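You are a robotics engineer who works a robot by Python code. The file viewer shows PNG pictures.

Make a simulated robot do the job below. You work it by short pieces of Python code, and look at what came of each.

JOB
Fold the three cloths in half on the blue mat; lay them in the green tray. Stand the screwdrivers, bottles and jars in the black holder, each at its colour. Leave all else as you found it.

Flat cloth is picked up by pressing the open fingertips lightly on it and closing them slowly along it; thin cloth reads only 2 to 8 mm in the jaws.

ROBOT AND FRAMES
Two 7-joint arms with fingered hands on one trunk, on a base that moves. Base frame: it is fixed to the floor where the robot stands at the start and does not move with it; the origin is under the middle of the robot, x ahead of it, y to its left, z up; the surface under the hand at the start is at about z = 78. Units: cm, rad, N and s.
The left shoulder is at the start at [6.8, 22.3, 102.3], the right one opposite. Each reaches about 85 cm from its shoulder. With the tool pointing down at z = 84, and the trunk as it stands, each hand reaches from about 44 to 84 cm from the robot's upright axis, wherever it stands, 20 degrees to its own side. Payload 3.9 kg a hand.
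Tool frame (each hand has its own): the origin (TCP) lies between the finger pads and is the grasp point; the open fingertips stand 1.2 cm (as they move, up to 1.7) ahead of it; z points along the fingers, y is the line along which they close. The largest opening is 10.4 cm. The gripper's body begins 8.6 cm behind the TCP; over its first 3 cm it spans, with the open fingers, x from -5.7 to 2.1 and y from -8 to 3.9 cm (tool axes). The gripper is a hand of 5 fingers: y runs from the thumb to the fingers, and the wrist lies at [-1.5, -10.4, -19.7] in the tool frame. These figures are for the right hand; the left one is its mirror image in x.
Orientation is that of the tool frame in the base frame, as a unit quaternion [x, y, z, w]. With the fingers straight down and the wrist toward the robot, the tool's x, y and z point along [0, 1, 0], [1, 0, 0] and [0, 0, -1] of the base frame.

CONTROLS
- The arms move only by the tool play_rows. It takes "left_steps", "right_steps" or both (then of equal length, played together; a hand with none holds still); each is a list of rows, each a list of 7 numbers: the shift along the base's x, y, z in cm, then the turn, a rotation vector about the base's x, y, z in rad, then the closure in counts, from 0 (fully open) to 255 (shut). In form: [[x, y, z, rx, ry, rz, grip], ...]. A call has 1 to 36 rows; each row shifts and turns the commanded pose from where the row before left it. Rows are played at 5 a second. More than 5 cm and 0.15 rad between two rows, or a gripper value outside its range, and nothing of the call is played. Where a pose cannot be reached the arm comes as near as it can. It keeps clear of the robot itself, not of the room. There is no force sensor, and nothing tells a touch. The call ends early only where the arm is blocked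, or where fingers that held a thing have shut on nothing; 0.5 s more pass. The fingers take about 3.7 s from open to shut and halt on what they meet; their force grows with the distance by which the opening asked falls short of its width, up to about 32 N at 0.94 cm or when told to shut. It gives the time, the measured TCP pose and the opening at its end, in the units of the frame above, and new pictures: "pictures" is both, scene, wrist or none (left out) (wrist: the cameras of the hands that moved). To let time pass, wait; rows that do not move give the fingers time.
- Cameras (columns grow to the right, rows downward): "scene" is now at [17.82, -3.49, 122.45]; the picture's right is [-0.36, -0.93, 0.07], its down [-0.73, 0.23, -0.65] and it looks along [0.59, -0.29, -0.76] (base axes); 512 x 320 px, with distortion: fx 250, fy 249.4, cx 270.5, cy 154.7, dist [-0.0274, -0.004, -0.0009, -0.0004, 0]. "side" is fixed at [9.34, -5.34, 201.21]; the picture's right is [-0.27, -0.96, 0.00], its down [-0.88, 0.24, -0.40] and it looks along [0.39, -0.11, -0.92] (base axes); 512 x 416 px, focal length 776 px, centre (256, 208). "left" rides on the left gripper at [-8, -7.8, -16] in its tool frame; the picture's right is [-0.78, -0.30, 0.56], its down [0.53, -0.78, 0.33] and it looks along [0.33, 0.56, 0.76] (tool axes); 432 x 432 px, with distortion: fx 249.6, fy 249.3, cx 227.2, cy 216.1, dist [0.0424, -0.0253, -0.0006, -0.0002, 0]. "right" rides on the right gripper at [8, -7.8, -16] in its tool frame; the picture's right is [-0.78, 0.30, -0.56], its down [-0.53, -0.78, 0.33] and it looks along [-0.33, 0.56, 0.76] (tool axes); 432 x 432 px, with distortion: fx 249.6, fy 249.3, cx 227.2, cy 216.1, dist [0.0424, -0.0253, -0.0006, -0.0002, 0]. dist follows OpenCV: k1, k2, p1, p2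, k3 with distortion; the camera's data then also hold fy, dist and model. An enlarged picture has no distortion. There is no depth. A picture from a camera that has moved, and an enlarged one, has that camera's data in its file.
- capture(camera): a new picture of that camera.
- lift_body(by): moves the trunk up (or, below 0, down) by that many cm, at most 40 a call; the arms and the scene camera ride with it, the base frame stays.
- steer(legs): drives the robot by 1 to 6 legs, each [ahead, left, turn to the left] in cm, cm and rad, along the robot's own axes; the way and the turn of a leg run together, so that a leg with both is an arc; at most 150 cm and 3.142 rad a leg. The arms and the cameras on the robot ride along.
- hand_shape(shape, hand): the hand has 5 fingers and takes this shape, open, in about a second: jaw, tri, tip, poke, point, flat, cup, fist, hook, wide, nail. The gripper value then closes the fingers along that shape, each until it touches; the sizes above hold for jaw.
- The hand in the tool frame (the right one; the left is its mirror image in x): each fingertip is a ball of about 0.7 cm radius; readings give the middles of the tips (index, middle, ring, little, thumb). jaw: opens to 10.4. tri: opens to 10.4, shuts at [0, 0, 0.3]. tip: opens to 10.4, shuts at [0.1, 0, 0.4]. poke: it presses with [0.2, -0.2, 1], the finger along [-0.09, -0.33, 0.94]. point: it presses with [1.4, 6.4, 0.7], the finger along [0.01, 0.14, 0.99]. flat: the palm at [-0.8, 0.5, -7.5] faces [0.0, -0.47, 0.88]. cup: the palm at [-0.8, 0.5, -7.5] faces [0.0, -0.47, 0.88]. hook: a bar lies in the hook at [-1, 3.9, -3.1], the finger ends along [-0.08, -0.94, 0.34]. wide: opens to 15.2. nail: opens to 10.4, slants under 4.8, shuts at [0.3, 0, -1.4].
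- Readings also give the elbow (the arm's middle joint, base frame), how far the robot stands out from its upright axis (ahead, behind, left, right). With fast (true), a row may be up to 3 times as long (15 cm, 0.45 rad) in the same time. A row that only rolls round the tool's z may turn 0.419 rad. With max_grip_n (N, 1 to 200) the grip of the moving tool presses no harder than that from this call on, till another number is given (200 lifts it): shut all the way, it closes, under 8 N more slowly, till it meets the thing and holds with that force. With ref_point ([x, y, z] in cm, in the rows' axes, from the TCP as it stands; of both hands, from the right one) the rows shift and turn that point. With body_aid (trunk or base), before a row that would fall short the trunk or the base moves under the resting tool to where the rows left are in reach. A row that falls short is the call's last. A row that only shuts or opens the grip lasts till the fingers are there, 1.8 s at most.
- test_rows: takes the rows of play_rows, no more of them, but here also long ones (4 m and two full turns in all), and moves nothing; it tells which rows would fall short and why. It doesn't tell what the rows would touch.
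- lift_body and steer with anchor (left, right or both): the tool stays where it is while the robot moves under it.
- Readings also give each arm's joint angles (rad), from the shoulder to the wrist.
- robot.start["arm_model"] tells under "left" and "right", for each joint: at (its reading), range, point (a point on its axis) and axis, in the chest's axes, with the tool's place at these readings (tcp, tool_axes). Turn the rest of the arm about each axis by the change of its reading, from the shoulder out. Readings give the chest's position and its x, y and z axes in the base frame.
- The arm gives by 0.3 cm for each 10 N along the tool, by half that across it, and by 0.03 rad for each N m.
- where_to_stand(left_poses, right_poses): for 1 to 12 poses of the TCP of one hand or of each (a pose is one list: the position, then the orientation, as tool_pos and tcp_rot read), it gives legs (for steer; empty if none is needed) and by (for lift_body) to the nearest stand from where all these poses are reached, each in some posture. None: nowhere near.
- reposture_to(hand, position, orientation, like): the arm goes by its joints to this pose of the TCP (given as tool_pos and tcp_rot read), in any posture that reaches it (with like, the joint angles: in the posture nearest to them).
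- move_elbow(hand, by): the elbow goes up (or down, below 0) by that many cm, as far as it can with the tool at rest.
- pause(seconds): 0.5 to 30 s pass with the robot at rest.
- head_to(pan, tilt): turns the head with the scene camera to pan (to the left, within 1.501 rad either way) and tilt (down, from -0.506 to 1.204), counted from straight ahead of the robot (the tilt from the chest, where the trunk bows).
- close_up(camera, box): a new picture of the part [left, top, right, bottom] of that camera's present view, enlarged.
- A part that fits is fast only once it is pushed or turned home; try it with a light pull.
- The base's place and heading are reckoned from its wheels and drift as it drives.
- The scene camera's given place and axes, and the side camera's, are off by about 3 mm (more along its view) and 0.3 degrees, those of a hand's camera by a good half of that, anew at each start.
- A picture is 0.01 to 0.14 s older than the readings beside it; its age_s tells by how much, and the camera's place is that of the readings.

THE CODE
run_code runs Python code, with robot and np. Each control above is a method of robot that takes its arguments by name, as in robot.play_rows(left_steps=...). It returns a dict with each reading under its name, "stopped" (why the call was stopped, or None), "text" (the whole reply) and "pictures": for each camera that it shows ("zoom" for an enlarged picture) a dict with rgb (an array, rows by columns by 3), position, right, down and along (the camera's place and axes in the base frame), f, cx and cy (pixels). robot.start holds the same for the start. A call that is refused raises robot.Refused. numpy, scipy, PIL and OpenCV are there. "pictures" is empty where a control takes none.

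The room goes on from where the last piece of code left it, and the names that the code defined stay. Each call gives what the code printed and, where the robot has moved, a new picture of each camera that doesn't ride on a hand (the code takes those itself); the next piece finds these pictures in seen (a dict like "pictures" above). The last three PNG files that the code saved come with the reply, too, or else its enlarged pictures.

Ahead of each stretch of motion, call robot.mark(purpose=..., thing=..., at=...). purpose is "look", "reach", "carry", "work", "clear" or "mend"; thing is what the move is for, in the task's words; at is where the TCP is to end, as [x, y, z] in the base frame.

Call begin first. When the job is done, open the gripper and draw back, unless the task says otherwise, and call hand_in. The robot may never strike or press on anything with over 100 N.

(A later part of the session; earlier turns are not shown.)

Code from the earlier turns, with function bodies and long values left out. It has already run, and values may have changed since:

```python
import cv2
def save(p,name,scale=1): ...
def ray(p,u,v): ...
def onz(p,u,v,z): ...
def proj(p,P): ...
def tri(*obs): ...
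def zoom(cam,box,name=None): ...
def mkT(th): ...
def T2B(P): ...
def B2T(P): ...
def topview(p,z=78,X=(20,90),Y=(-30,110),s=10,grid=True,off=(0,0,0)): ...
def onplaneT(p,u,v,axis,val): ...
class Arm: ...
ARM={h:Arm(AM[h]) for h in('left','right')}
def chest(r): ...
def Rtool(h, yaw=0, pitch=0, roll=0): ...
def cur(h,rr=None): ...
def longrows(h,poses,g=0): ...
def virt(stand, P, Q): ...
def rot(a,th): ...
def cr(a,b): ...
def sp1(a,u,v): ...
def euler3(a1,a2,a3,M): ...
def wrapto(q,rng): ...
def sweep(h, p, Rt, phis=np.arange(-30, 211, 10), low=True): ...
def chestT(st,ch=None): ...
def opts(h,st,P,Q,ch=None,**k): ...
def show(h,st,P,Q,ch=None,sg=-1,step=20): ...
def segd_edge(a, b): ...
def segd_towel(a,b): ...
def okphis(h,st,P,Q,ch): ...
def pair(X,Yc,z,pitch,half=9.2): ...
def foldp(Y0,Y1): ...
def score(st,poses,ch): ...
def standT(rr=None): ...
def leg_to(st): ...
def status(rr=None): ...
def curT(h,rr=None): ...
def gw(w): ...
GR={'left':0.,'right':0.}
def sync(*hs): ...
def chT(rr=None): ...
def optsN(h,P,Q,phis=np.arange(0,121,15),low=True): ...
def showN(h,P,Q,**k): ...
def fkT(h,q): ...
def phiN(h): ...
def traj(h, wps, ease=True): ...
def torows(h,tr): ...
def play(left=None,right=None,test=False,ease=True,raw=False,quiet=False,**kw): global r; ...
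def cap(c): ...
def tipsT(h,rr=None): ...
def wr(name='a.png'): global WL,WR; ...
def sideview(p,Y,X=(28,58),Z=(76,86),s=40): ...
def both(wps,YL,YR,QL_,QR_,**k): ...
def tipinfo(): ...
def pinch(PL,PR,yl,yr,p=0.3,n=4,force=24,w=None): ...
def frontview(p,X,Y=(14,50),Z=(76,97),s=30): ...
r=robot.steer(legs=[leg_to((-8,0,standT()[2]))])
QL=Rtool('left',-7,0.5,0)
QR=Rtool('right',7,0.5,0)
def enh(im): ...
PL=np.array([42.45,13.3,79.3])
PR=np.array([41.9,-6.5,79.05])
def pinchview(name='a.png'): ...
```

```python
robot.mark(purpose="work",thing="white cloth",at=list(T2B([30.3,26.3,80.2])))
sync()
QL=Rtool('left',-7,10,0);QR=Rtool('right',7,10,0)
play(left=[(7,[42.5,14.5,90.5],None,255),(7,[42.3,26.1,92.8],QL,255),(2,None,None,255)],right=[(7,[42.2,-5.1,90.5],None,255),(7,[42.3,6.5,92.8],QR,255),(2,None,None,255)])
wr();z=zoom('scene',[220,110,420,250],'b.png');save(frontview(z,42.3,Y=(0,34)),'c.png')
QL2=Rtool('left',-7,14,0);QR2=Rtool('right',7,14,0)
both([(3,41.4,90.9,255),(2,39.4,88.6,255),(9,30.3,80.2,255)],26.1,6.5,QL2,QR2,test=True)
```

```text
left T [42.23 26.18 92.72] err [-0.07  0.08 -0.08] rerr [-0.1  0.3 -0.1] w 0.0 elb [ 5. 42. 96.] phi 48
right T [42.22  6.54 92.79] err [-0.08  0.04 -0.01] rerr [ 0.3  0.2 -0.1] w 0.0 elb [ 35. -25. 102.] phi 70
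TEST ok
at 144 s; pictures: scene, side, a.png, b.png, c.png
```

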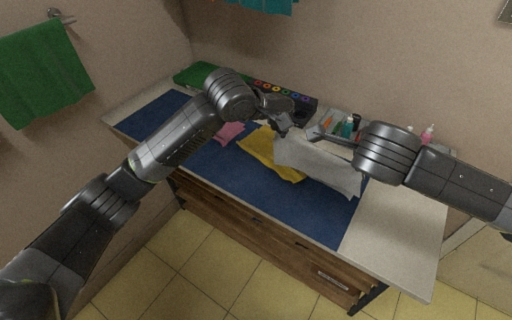

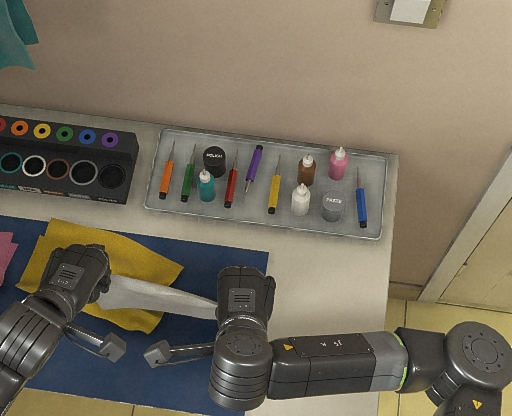

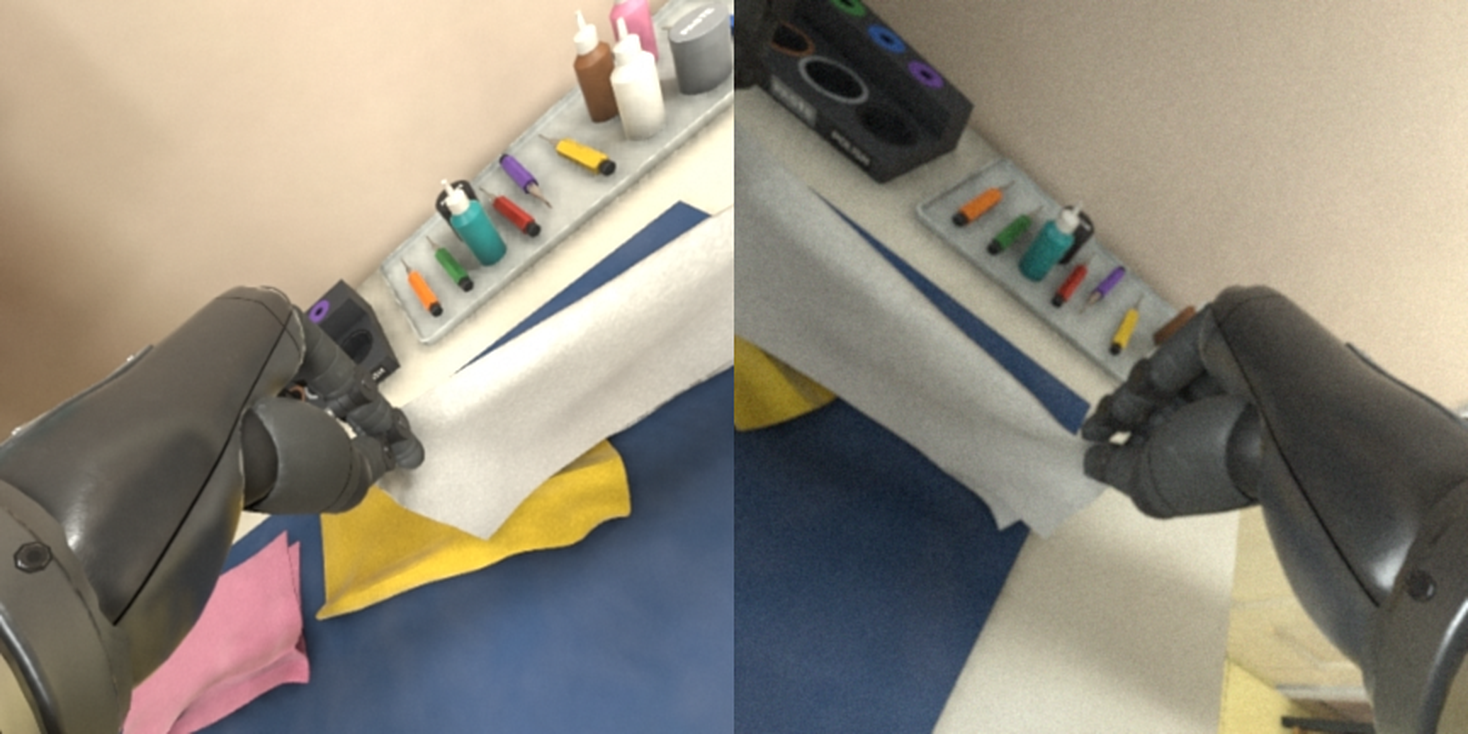

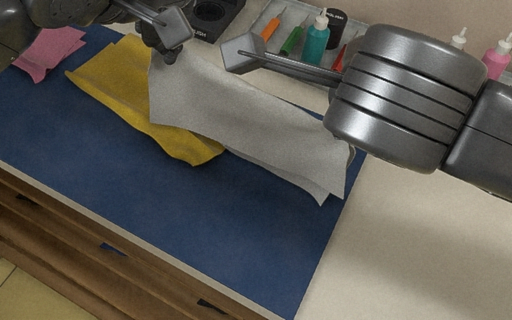

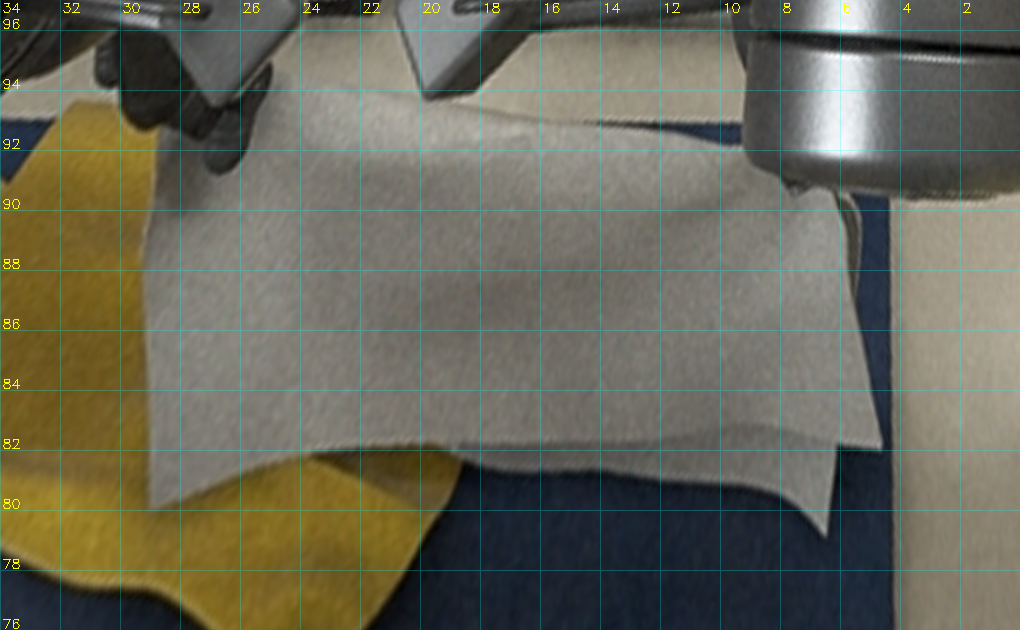

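```python
both([(3,41.4,90.9,255),(2,39.4,88.6,255),(9,30.4,80.2,255)],26.4,6.8,QL2,QR2)
robot.mark(purpose="clear",thing="white cloth",at=list(T2B([30,26.4,85.5])))
both([(5,30.2,80.5,gw(3.0)),(5,30.0,85.5,gw(3.6))],26.4,6.8,QL2,QR2)
wr();z=zoom('scene',[210,140,400,270],'b.png')
save(np.hstack([topview(p,z=78.5,X=(22,57),Y=(-1,33),s=15) for p in(z,WL,WR)]),'c.png')
```

```text
left T [30.29 26.51 80.18] err [-0.11  0.11 -0.02] rerr [-0.2 -0.2 -0.2] w 0.0 elb [-10.  44.  90.] phi 54
right T [30.36  6.8  80.2 ] err [-0.04 -0.    0.  ] rerr [ 0.3 -0.1 -0.1] w 0.0 elb [ 29. -23.  91.] phi 60
left T [29.9  26.5  85.35] err [-0.1   0.1  -0.15] rerr [-0.3 -0.1 -0.1] w 3.33 elb [-9. 45. 92.] phi 54
right T [29.94  6.79 85.45] err [-0.06 -0.01 -0.05] rerr [ 0.2  0.  -0.1] w 3.4 elb [ 17. -20.  83.] phi 26
at 151 s; pictures: scene, side, a.png, b.png, c.png
```

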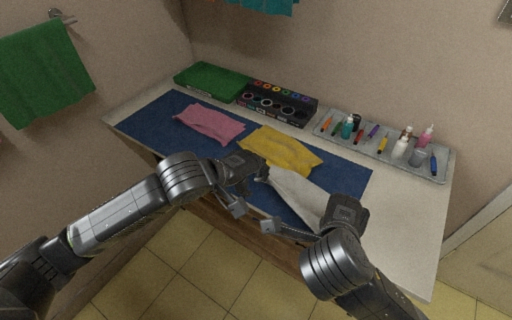

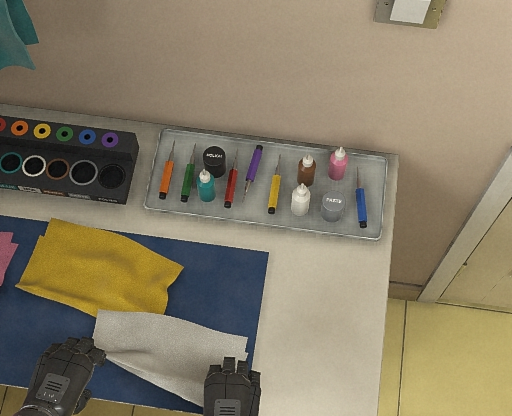

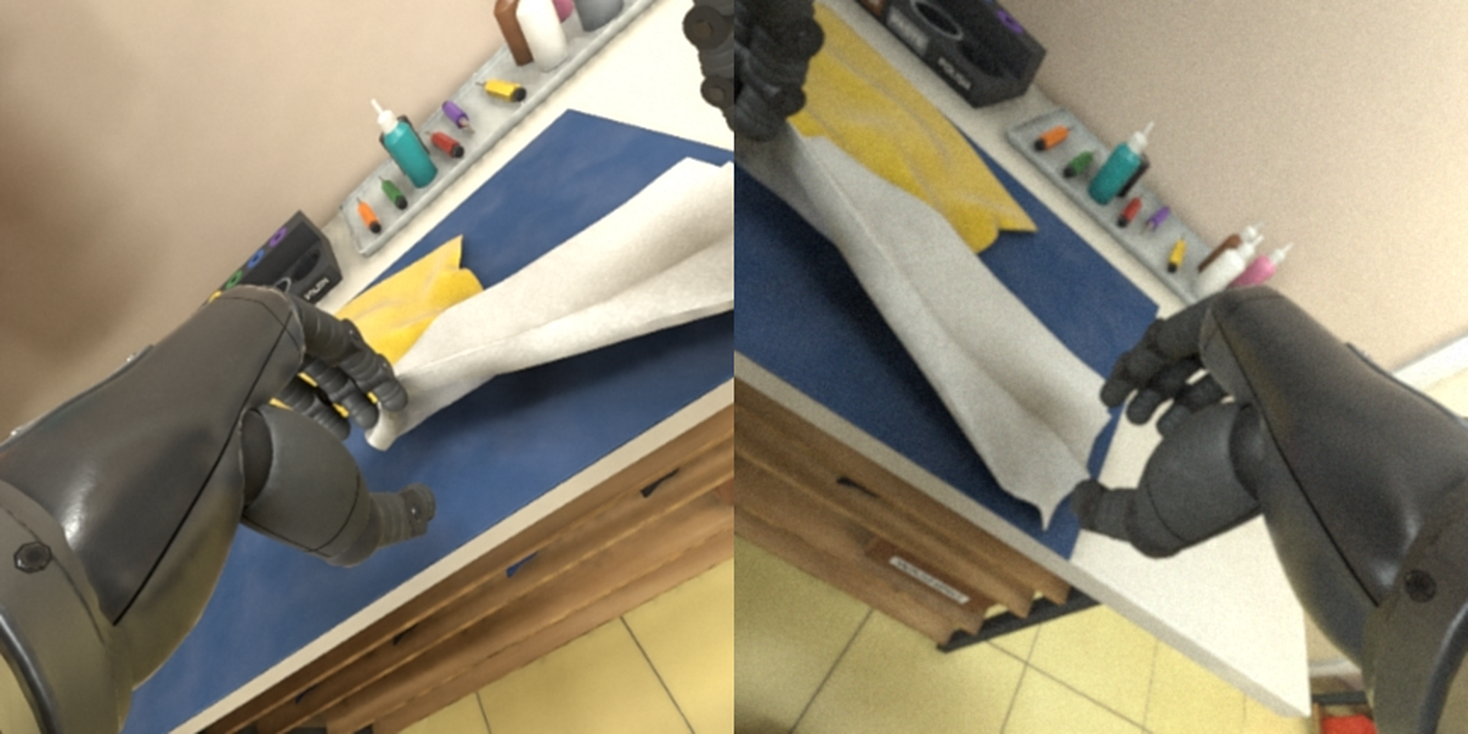

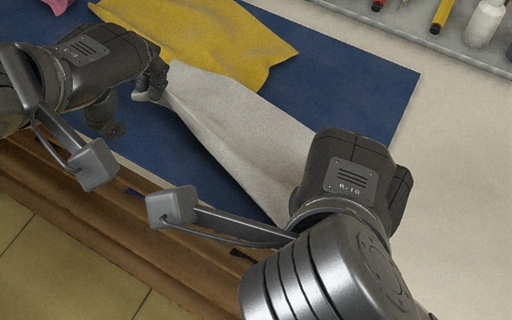

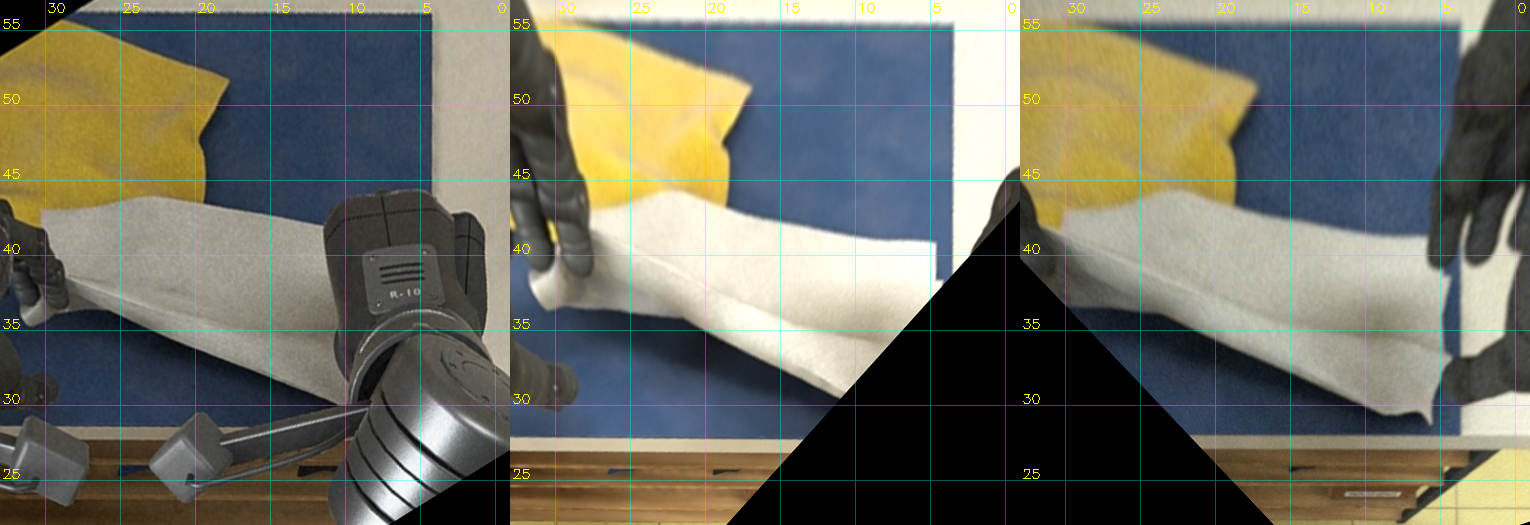

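```python
a=zoom('left',[170,180,290,300]);b=zoom('scene',[240,155,290,195]);save(a,'a.png',2);save(b,'b.png',2);tipinfo();print(r['left_fingertips'])
c=zoom('right',[0,0,110,130],'c.png')
```

```text
left [[-0.6, 2.47, 0.36], [1.1, 2.49, 0.36], [-0.03, -2.46, 0.25]] zb [84.91 84.9  83.71]
right [[0.6, 2.47, 0.38], [-1.04, 2.49, 0.4], [-0.03, -2.47, 0.32]] zb [84.98 84.96 83.74]
[[-0.6, 2.47, 0.36], [1.1, 2.49, 0.36], [2.68, 2.54, 0.08], [4.37, 2.74, -1.19], [-0.03, -2.46, 0.25]]
at 151 s; pictures: a.png, b.png, c.png
```

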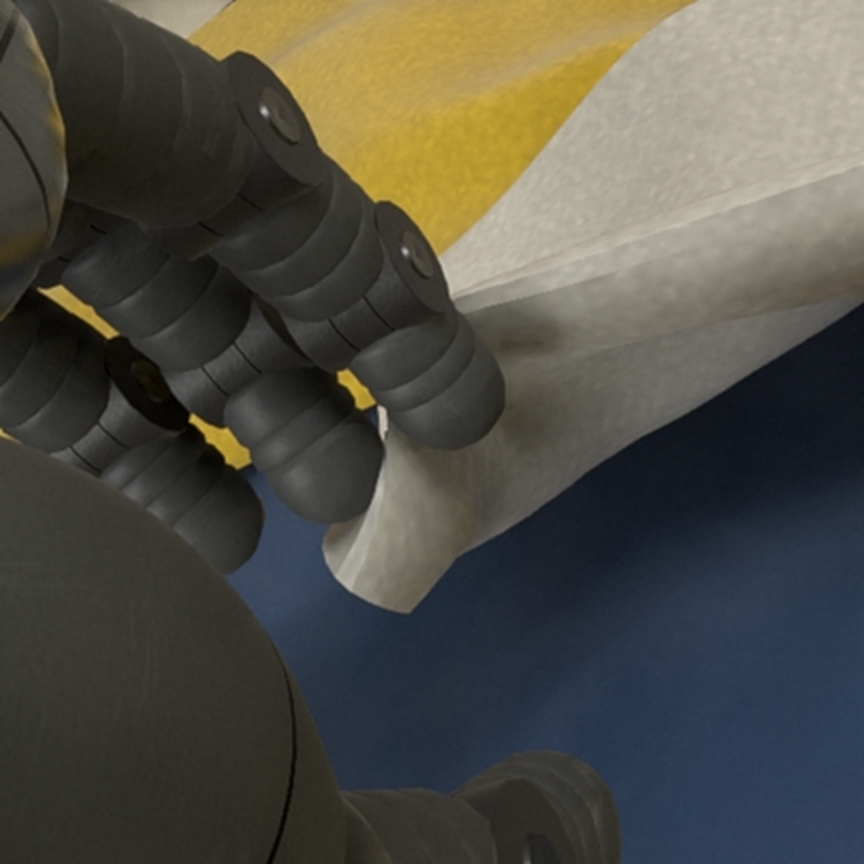

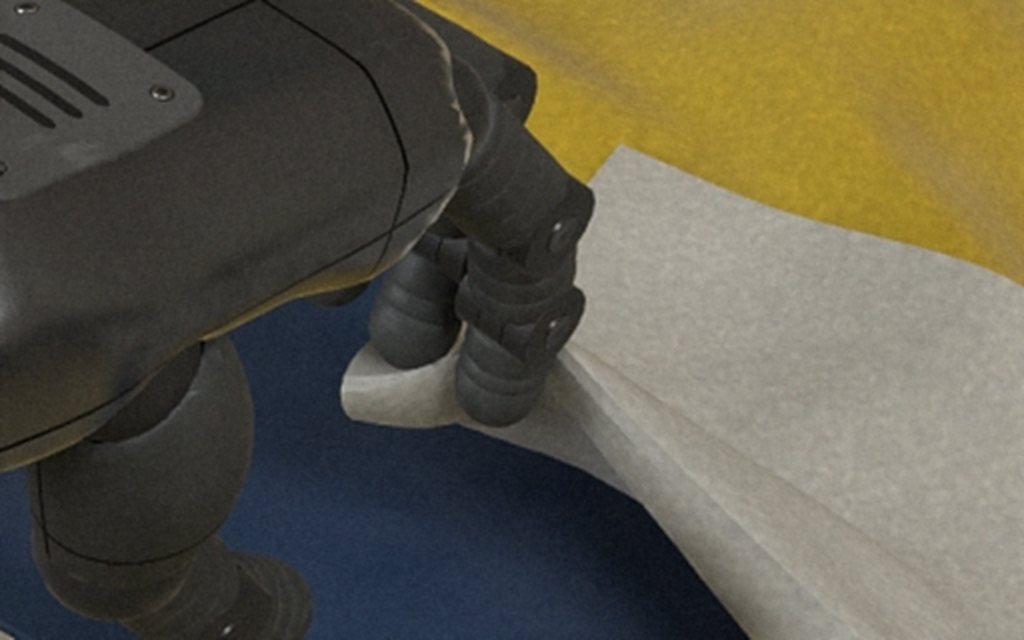

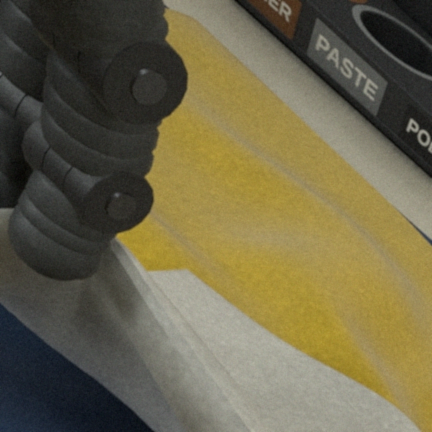

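```python
robot.mark(purpose="mend",thing="white cloth",at=list(T2B([27.0,26.6,80.3])))
sync('left')
play(left=[(7,[27.0,26.6,80.3],QL2,gw(3.6))])
r=robot.hand_shape(shape='tip',hand='left');GR['left']=0.;print(r['left_fingertips'],r['left_width']);sync('left')
wr();z=zoom('scene',[210,140,400,270],'b.png')
save(np.hstack([topview(p,z=78.5,X=(22,57),Y=(-1,33),s=15) for p in(z,WL,WR)]),'c.png')
```

```text
left T [26.98 26.63 80.36] err [-0.02  0.03  0.06] rerr [ 0.1  0.  -0.1] w 3.33 elb [-13.  45.  91.] phi 58
[[-0.19, 5.82, 0.15], [0.92, -0.26, -4.47], [2.49, -0.74, -5.08], [3.79, -0.93, -5.68], [0.01, -5.88, 0.17]] 9.8
at 154 s; pictures: scene, side, a.png, b.png, c.png
```

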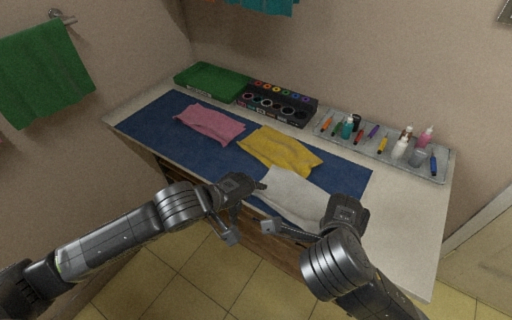

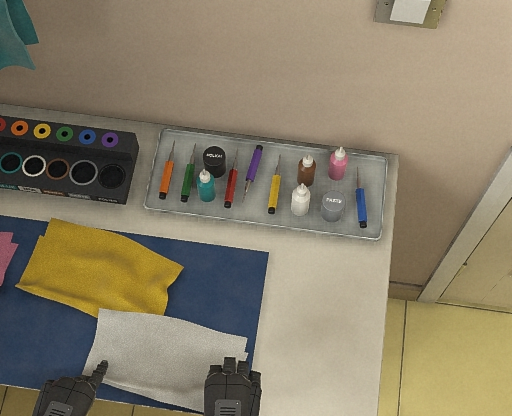

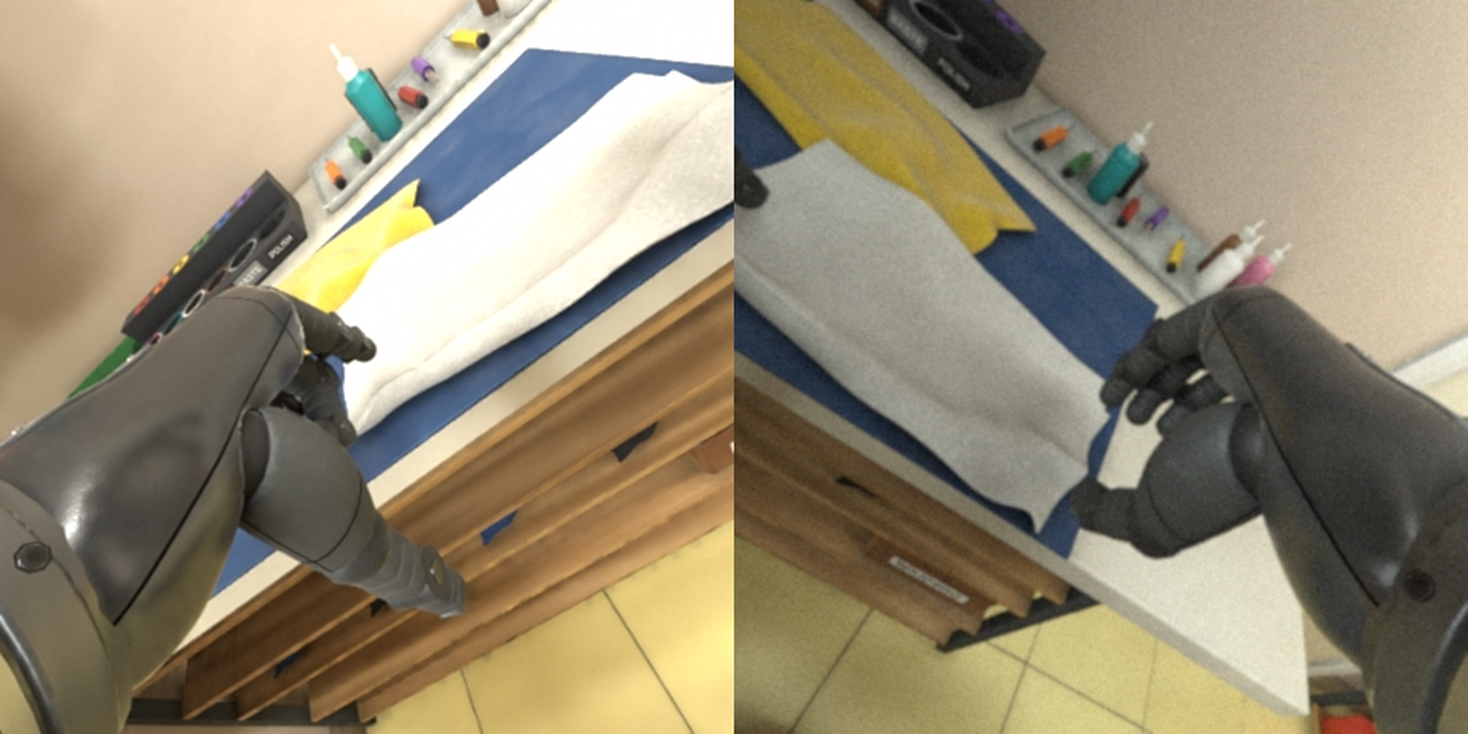

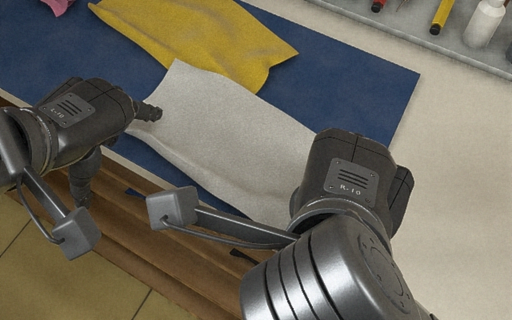

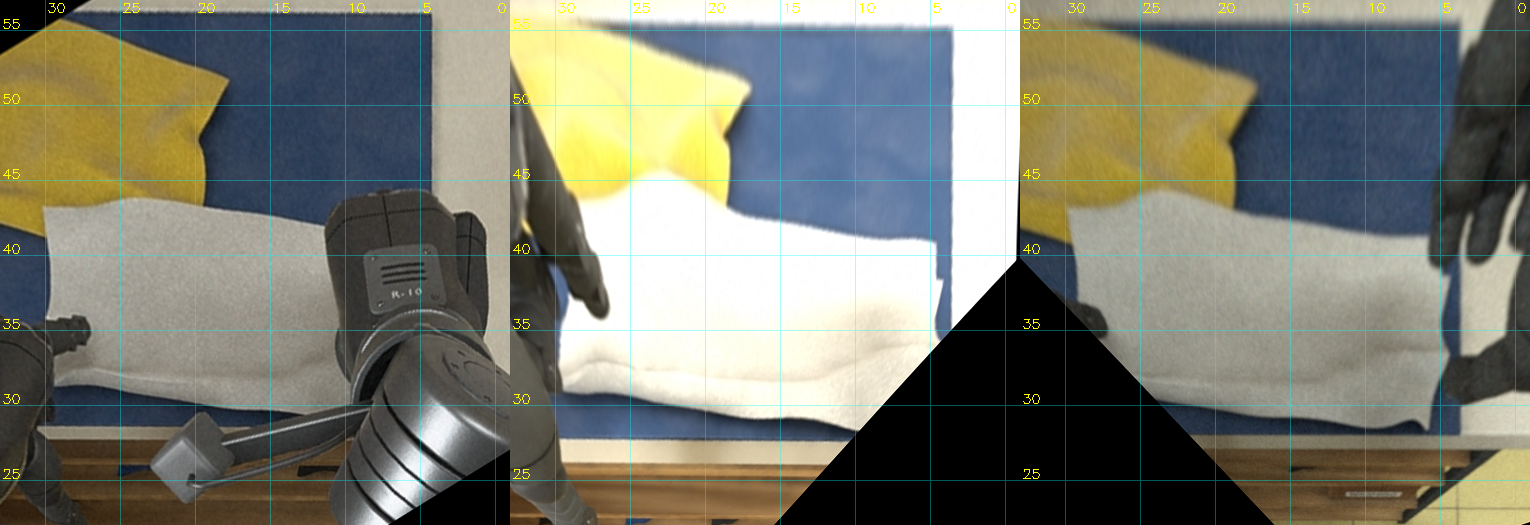

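```python
a=zoom('left',[185,180,305,300]);b=zoom('right',[120,210,250,340]);save(np.hstack([a['rgb'],b['rgb']]),'a.png',1.7)
c=zoom('scene',[245,165,305,215]);d=zoom('side',[70,335,170,416]);save(np.hstack([c['rgb'],cv2.resize(d['rgb'],(394,320))]),'b.png',1.6)
for (u1,v1),(u2,v2) in [((127,126),(0,0))]: pass
save(np.vstack([sideview(a,29.3,X=(26,42),Z=(76,82),s=60),sideview(b,5.5,X=(26,42),Z=(76,82),s=60)]),'c.png')
```

```text
at 154 s; pictures: a.png, b.png, c.png
```

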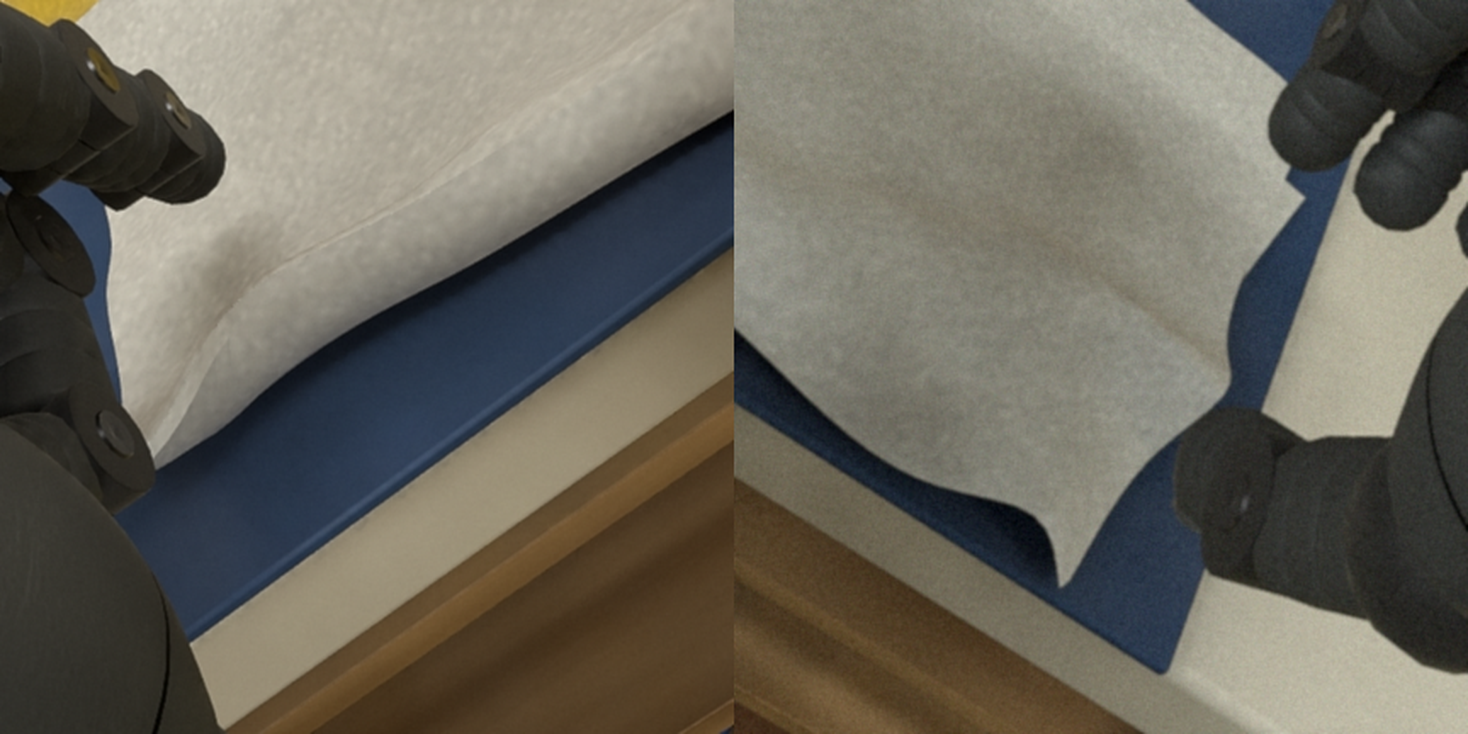

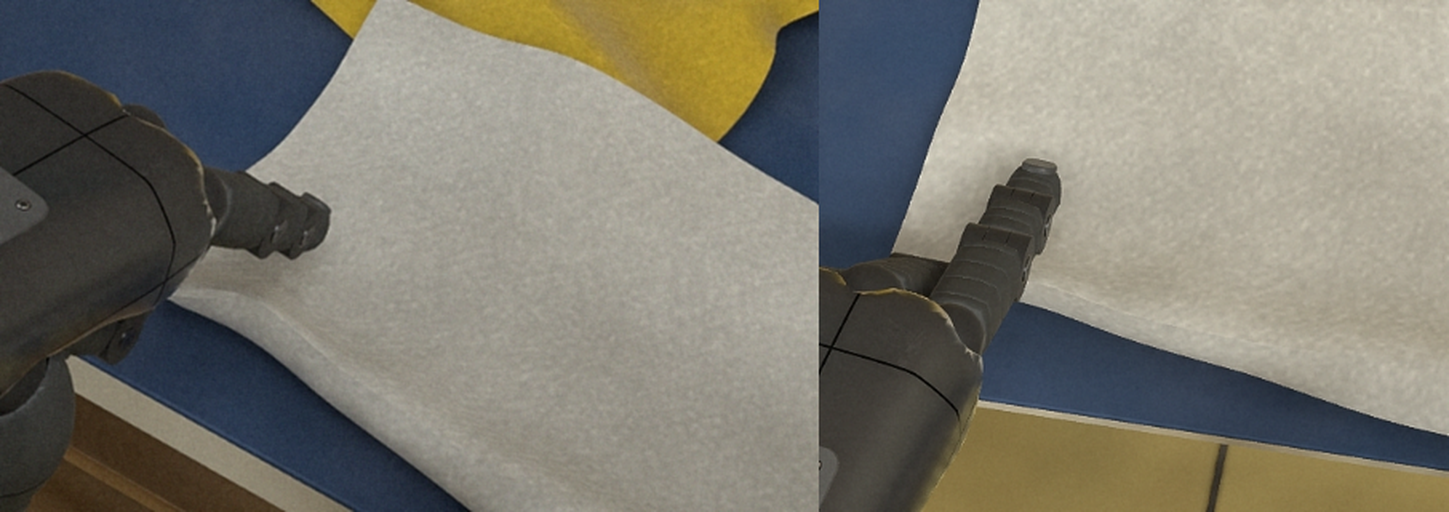

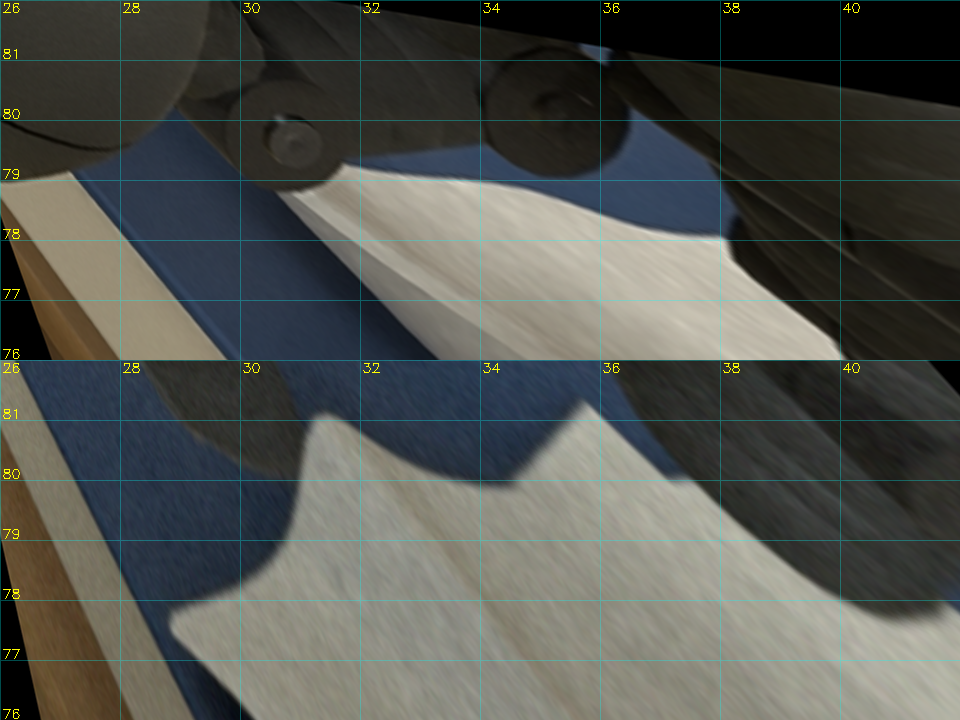

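```python
robot.mark(purpose="reach",thing="folded white cloth",at=list(T2B([31.1,26.4,79.35])))
sync()
QL=Rtool('left',-7,2,0);QR=Rtool('right',7,2,0)
gl=255*(1-2.9/9.8)
PL=np.array([31.1,26.4,79.35]);PR=np.array([29.4,7.2,79.38])
play(left=[(4,[27.8,26.5,82.3],None,gl*0.45),(8,PL+[0,0,2.6],QL,gl),(3,PL,QL,gl)],right=[(4,[29.7,7.0,84.5],None,gw(3.3)),(8,PR+[0,0,3],QR,gw(3.2)),(3,PR,QR,None)]);tipinfo()
pinchview('a.png')
play(left=[(1,None,None,255),(2,None,None,255)],right=[(1,None,None,255),(2,None,None,255)],ease=False,max_grip_n=20);tipinfo()
if r['stopped']: sync()
pinchview('b.png')
```

```text
left T [31.17 26.38 79.61] err [ 0.07 -0.02  0.26] rerr [ 0.3 -0.2  0.3] w 3.1 elb [-5. 44. 91.] phi 52
right T [29.47  7.26 79.53] err [0.07 0.06 0.15] rerr [-0.2 -0.4  0.1] w 3.27 elb [ 14. -20.  82.] phi 20
left [[0.02, 2.2, 0.44], [0.84, -0.42, -4.71], [0.06, -2.27, 0.24]] zb [78.55 83.61 78.48]
right [[0.62, 2.32, 0.36], [-1.04, 2.44, 0.4], [-0.03, -2.47, 0.32]] zb [78.57 78.54 78.31]
left T [30.99 26.34 79.66] err [-0.11 -0.06  0.31] rerr [ 0.1 -0.2  0.2] w 0.0 elb [-5. 44. 91.] phi 52
right T [29.4   7.34 79.62] err [0.   0.14 0.24] rerr [-0.  -0.4  0.1] w 0.0 elb [ 13. -20.  82.] phi 20
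left [[-0.24, 0.41, 0.38], [0.88, -0.53, -5.59], [0.03, -0.83, 0.52]] zb [78.6  84.53 78.31]
right [[0.15, 0.63, 0.54], [-0.92, 0.63, 0.4], [-0.19, -0.79, 0.28]] zb [78.41 78.55 78.51]
at 161 s; pictures: scene, side, a.png, b.png
```

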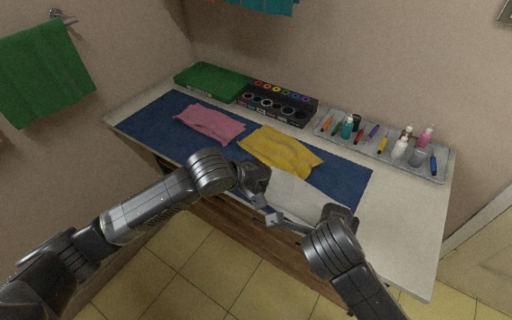

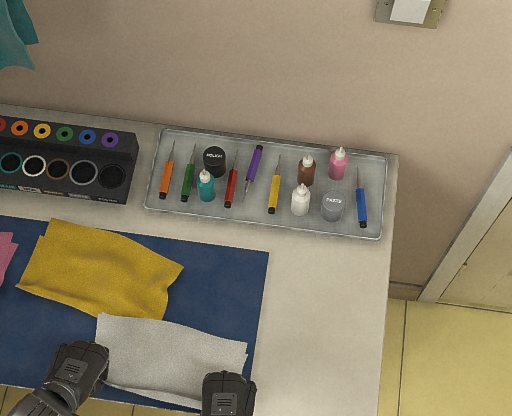

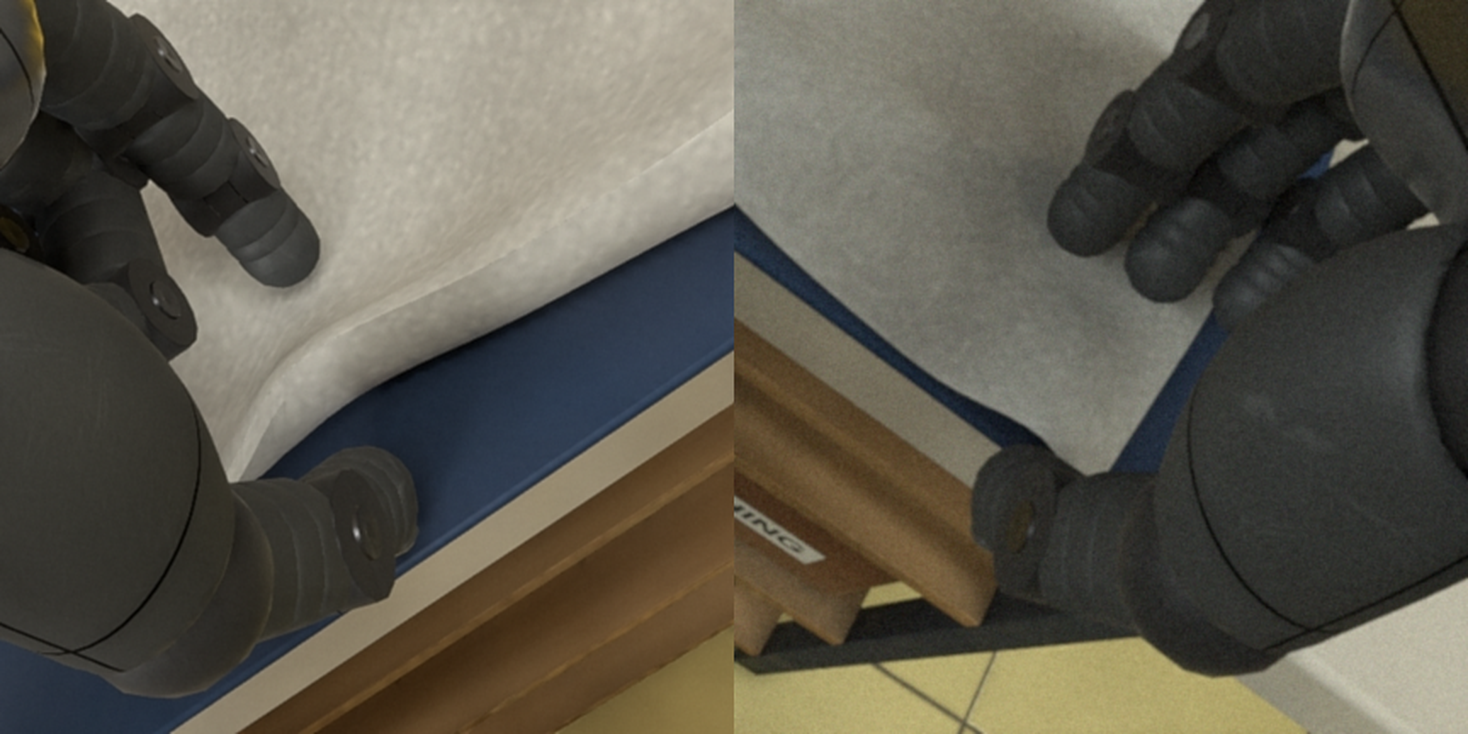

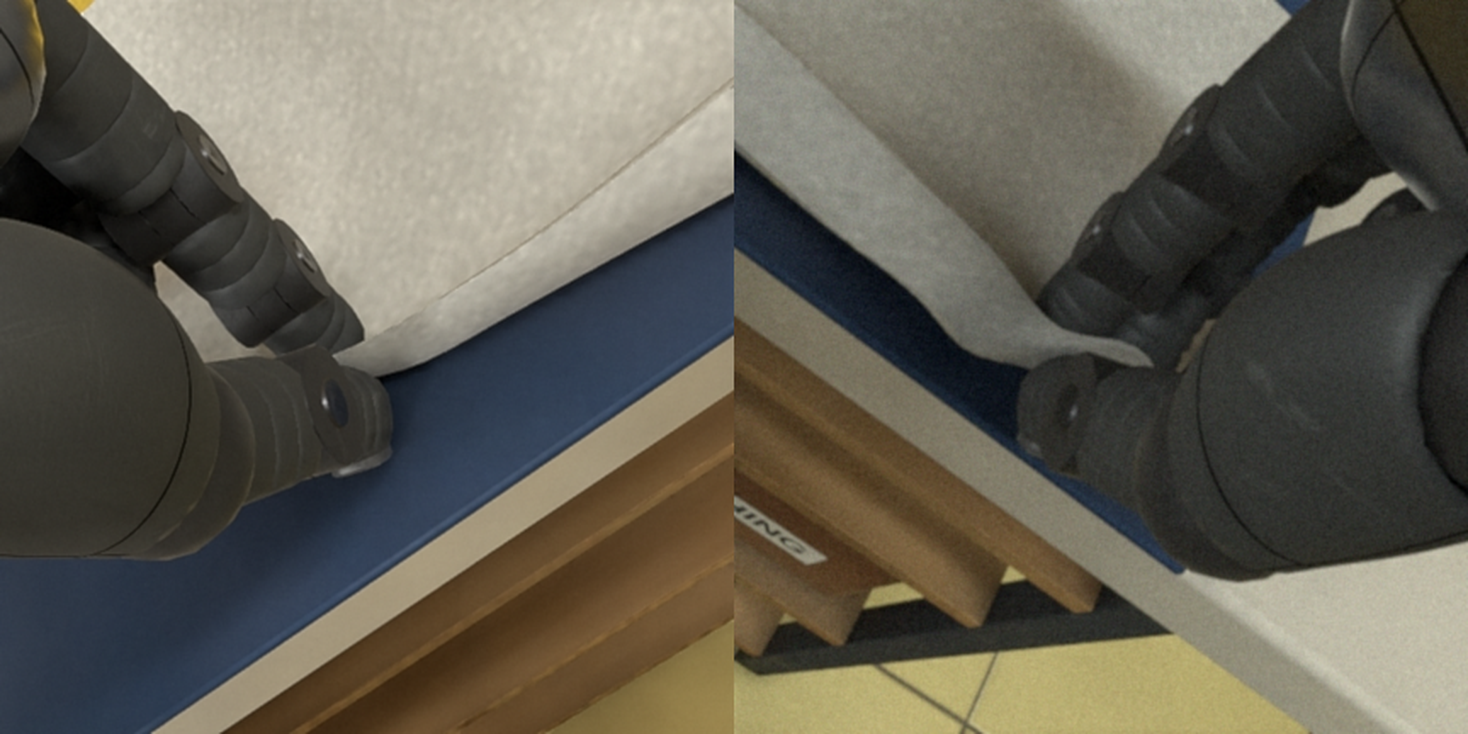

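```python
robot.mark(purpose="carry",thing="folded white cloth",at=list(T2B([62.5,83.5,82])))
QL=Rtool('left',-3,15,0);QR=Rtool('right',11,15,0)
play(left=[(3,[31.6,26.4,81.5],None,255),(7,[39,26.4,90.5],None,255),(5,[43,28,94.5],QL,255)],right=[(3,[30.2,7.3,81.5],None,255),(7,[38.5,7.3,90.5],None,255),(5,[43,9,94.5],QR,255)])
if r['stopped']: sync()
wr();z=zoom('scene',[220,100,420,240],'b.png');save(frontview(z,43,Y=(2,36)),'c.png')
CH2=(np.array([-0.5,0,113.5]),0.074)
def segd_towel(a,b):
    t=np.linspace(0,1,20)[:,None];P=a+(b-a)*t
    return np.sqrt(np.maximum(P[:,0]-34,0)**2+np.maximum(85.3-P[:,1],0)**2+np.maximum(92.5-P[:,2],0)**2).min()
def rep(st,h,P,Q):
    W=np.array(P)+Q.apply(ARM[h].wt);c,M=chestT(st,CH2);S=c+M@ARM[h].S
    o=[x for x in opts(h,st,P,Q,CH2,phis=[30,50,70]) if x[1][5]<0]
    print(' ',h,P,'W',W.round(0),'d=%.0f'%np.linalg.norm(W-S),[(x[0],'%.2f'%x[2],x[3].round(0).tolist(),'%.0f'%min(segd_towel(x[3],W),segd_towel(S,x[3]))) for x in o])
for st in[(6,29,23),(5,32,23),(6,33,15)]:
    print(st)
    for yl,yr in((8,22),):
        for X,z_,p in((74.3,93.5,30),(63,82.5,25)):
            rep(st,'left',[X,83.5,z_],Rtool('left',yl,p,0));rep(st,'right',[X,64.4,z_],Rtool('right',yr,p,0))
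    rep(st,'left',[43.5,68,79.4],Rtool('left',-5,2,0));rep(st,'right',[43.5,49,79.4],Rtool('right',9,2,0));rep(st,'left',[44,40.5,79.4],Rtool('left',-14,2,0));rep(st,'right',[41,22,79.4],Rtool('right',0,2,0))
```

```text
left T [43.13 28.   94.49] err [ 0.13  0.   -0.01] rerr [-0.1 -0.2  0.3] w 0.0 elb [ 5. 42. 96.] phi 46
right T [43.03  9.1  94.48] err [ 0.03  0.1  -0.02] rerr [-0.2  0.1  0.4] w 0.0 elb [ 22. -12.  87.] phi 18
(6, 29, 23)
  left [74.3, 83.5, 93.5] W [ 55.  82. 105.] d=64 []
  right [74.3, 64.4, 93.5] W [ 57.  56. 105.] d=61 [(30, '0.11', [41.0, 31.0, 102.0], '38'), (50, '0.18', [42.0, 30.0, 104.0], '38'), (70, '0.23', [44.0, 29.0, 106.0], '38')]
  left [63, 83.5, 82.5] W [45. 83. 96.] d=57 [(30, '0.79', [17.0, 71.0, 94.0], '7'), (50, '0.93', [16.0, 74.0, 96.0], '6'), (70, '0.94', [16.0, 77.0, 100.0], '5')]
  right [63, 64.4, 82.5] W [47. 56. 96.] d=58 [(30, '0.15', [36.0, 28.0, 93.0], '32'), (50, '0.24', [40.0, 27.0, 96.0], '32'), (70, '0.28', [42.0, 27.0, 100.0], '32')]
  left [43.5, 68, 79.4] W [33. 70. 99.] d=40 [(30, '0.62', [5.0, 68.0, 86.0], '15'), (50, '0.63', [4.0, 75.0, 91.0], '11'), (70, '0.63', [4.0, 80.0, 98.0], '6')]
  right [43.5, 49, 79.4] W [33. 46. 99.] d=42 [(30, '0.11', [33.0, 19.0, 86.0], '40'), (50, '0.10', [40.0, 18.0, 90.0], '40'), (70, '0.16', [45.0, 18.0, 97.0], '40')]
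  left [44, 40.5, 79.4] W [34. 45. 99.] d=37 [(30, '0.49', [12.0, 61.0, 84.0], '26'), (50, '0.49', [16.0, 67.0, 89.0], '18'), (70, '0.49', [20.0, 71.0, 96.0], '14')]
  right [41, 22, 79.4] W [30. 21. 99.] d=22 []
(5, 32, 23)
  left [74.3, 83.5, 93.5] W [ 55.  82. 105.] d=63 []
  right [74.3, 64.4, 93.5] W [ 57.  56. 105.] d=60 [(30, '0.21', [41.0, 31.0, 100.0], '38'), (50, '0.30', [43.0, 29.0, 102.0], '38'), (70, '0.35', [45.0, 28.0, 105.0], '38')]
  left [63, 83.5, 82.5] W [45. 83. 96.] d=57 [(30, '0.76', [17.0, 73.0, 93.0], '6'), (50, '0.90', [15.0, 77.0, 96.0], '5'), (70, '1.00', [15.0, 79.0, 100.0], '4')]
  right [63, 64.4, 82.5] W [47. 56. 96.] d=56 [(30, '0.24', [36.0, 28.0, 92.0], '32'), (50, '0.34', [40.0, 27.0, 95.0], '32'), (70, '0.39', [43.0, 26.0, 99.0], '32')]
  left [43.5, 68, 79.4] W [33. 70. 99.] d=40 [(30, '0.61', [5.0, 71.0, 86.0], '15'), (50, '0.61', [4.0, 77.0, 91.0], '8'), (70, '0.61', [5.0, 82.0, 98.0], '3')]
  right [43.5, 49, 79.4] W [33. 46. 99.] d=39 [(30, '0.11', [32.0, 19.0, 85.0], '40'), (50, '0.10', [39.0, 18.0, 90.0], '40'), (70, '0.16', [44.0, 18.0, 96.0], '40')]
  left [44, 40.5, 79.4] W [34. 45. 99.] d=38 [(30, '0.51', [13.0, 62.0, 85.0], '25'), (50, '0.55', [17.0, 68.0, 89.0], '17'), (70, '0.55', [21.0, 72.0, 96.0], '13')]
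  right [41, 22, 79.4] W [30. 21. 99.] d=21 []
(6, 33, 15)
  left [74.3, 83.5, 93.5] W [ 55.  82. 105.] d=59 [(30, '0.80', [27.0, 74.0, 100.0], '9'), (50, '0.82', [26.0, 77.0, 102.0], '7'), (70, '0.82', [25.0, 79.0, 105.0], '5')]
  right [74.3, 64.4, 93.5] W [ 57.  56. 105.] d=61 [(30, '0.04', [39.0, 32.0, 102.0], '38'), (50, '0.11', [41.0, 31.0, 104.0], '38'), (70, '0.15', [42.0, 30.0, 106.0], '38')]
  left [63, 83.5, 82.5] W [45. 83. 96.] d=53 [(30, '0.90', [16.0, 75.0, 90.0], '6'), (50, '1.09', [15.0, 79.0, 94.0], '4'), (70, '1.21', [15.0, 83.0, 99.0], '3')]
  right [63, 64.4, 82.5] W [47. 56. 96.] d=57 [(30, '0.11', [35.0, 29.0, 93.0], '32'), (50, '0.20', [38.0, 27.0, 95.0], '32'), (70, '0.24', [41.0, 27.0, 99.0], '32')]
  left [43.5, 68, 79.4] W [33. 70. 99.] d=36 [(30, '0.45', [6.0, 72.0, 85.0], '14'), (50, '0.45', [5.0, 79.0, 90.0], '7'), (70, '0.45', [6.0, 84.0, 97.0], '1')]
  right [43.5, 49, 79.4] W [33. 46. 99.] d=40 [(30, '0.15', [31.0, 19.0, 85.0], '40'), (50, '0.14', [37.0, 17.0, 90.0], '40'), (70, '0.20', [43.0, 17.0, 96.0], '40')]
  left [44, 40.5, 79.4] W [34. 45. 99.] d=35 [(30, '0.42', [16.0, 64.0, 84.0], '23'), (50, '0.42', [20.0, 70.0, 89.0], '16'), (70, '0.42', [25.0, 74.0, 96.0], '12')]
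  right [41, 22, 79.4] W [30. 21. 99.] d=22 []
at 165 s; pictures: scene, side, a.png, b.png, c.png
```

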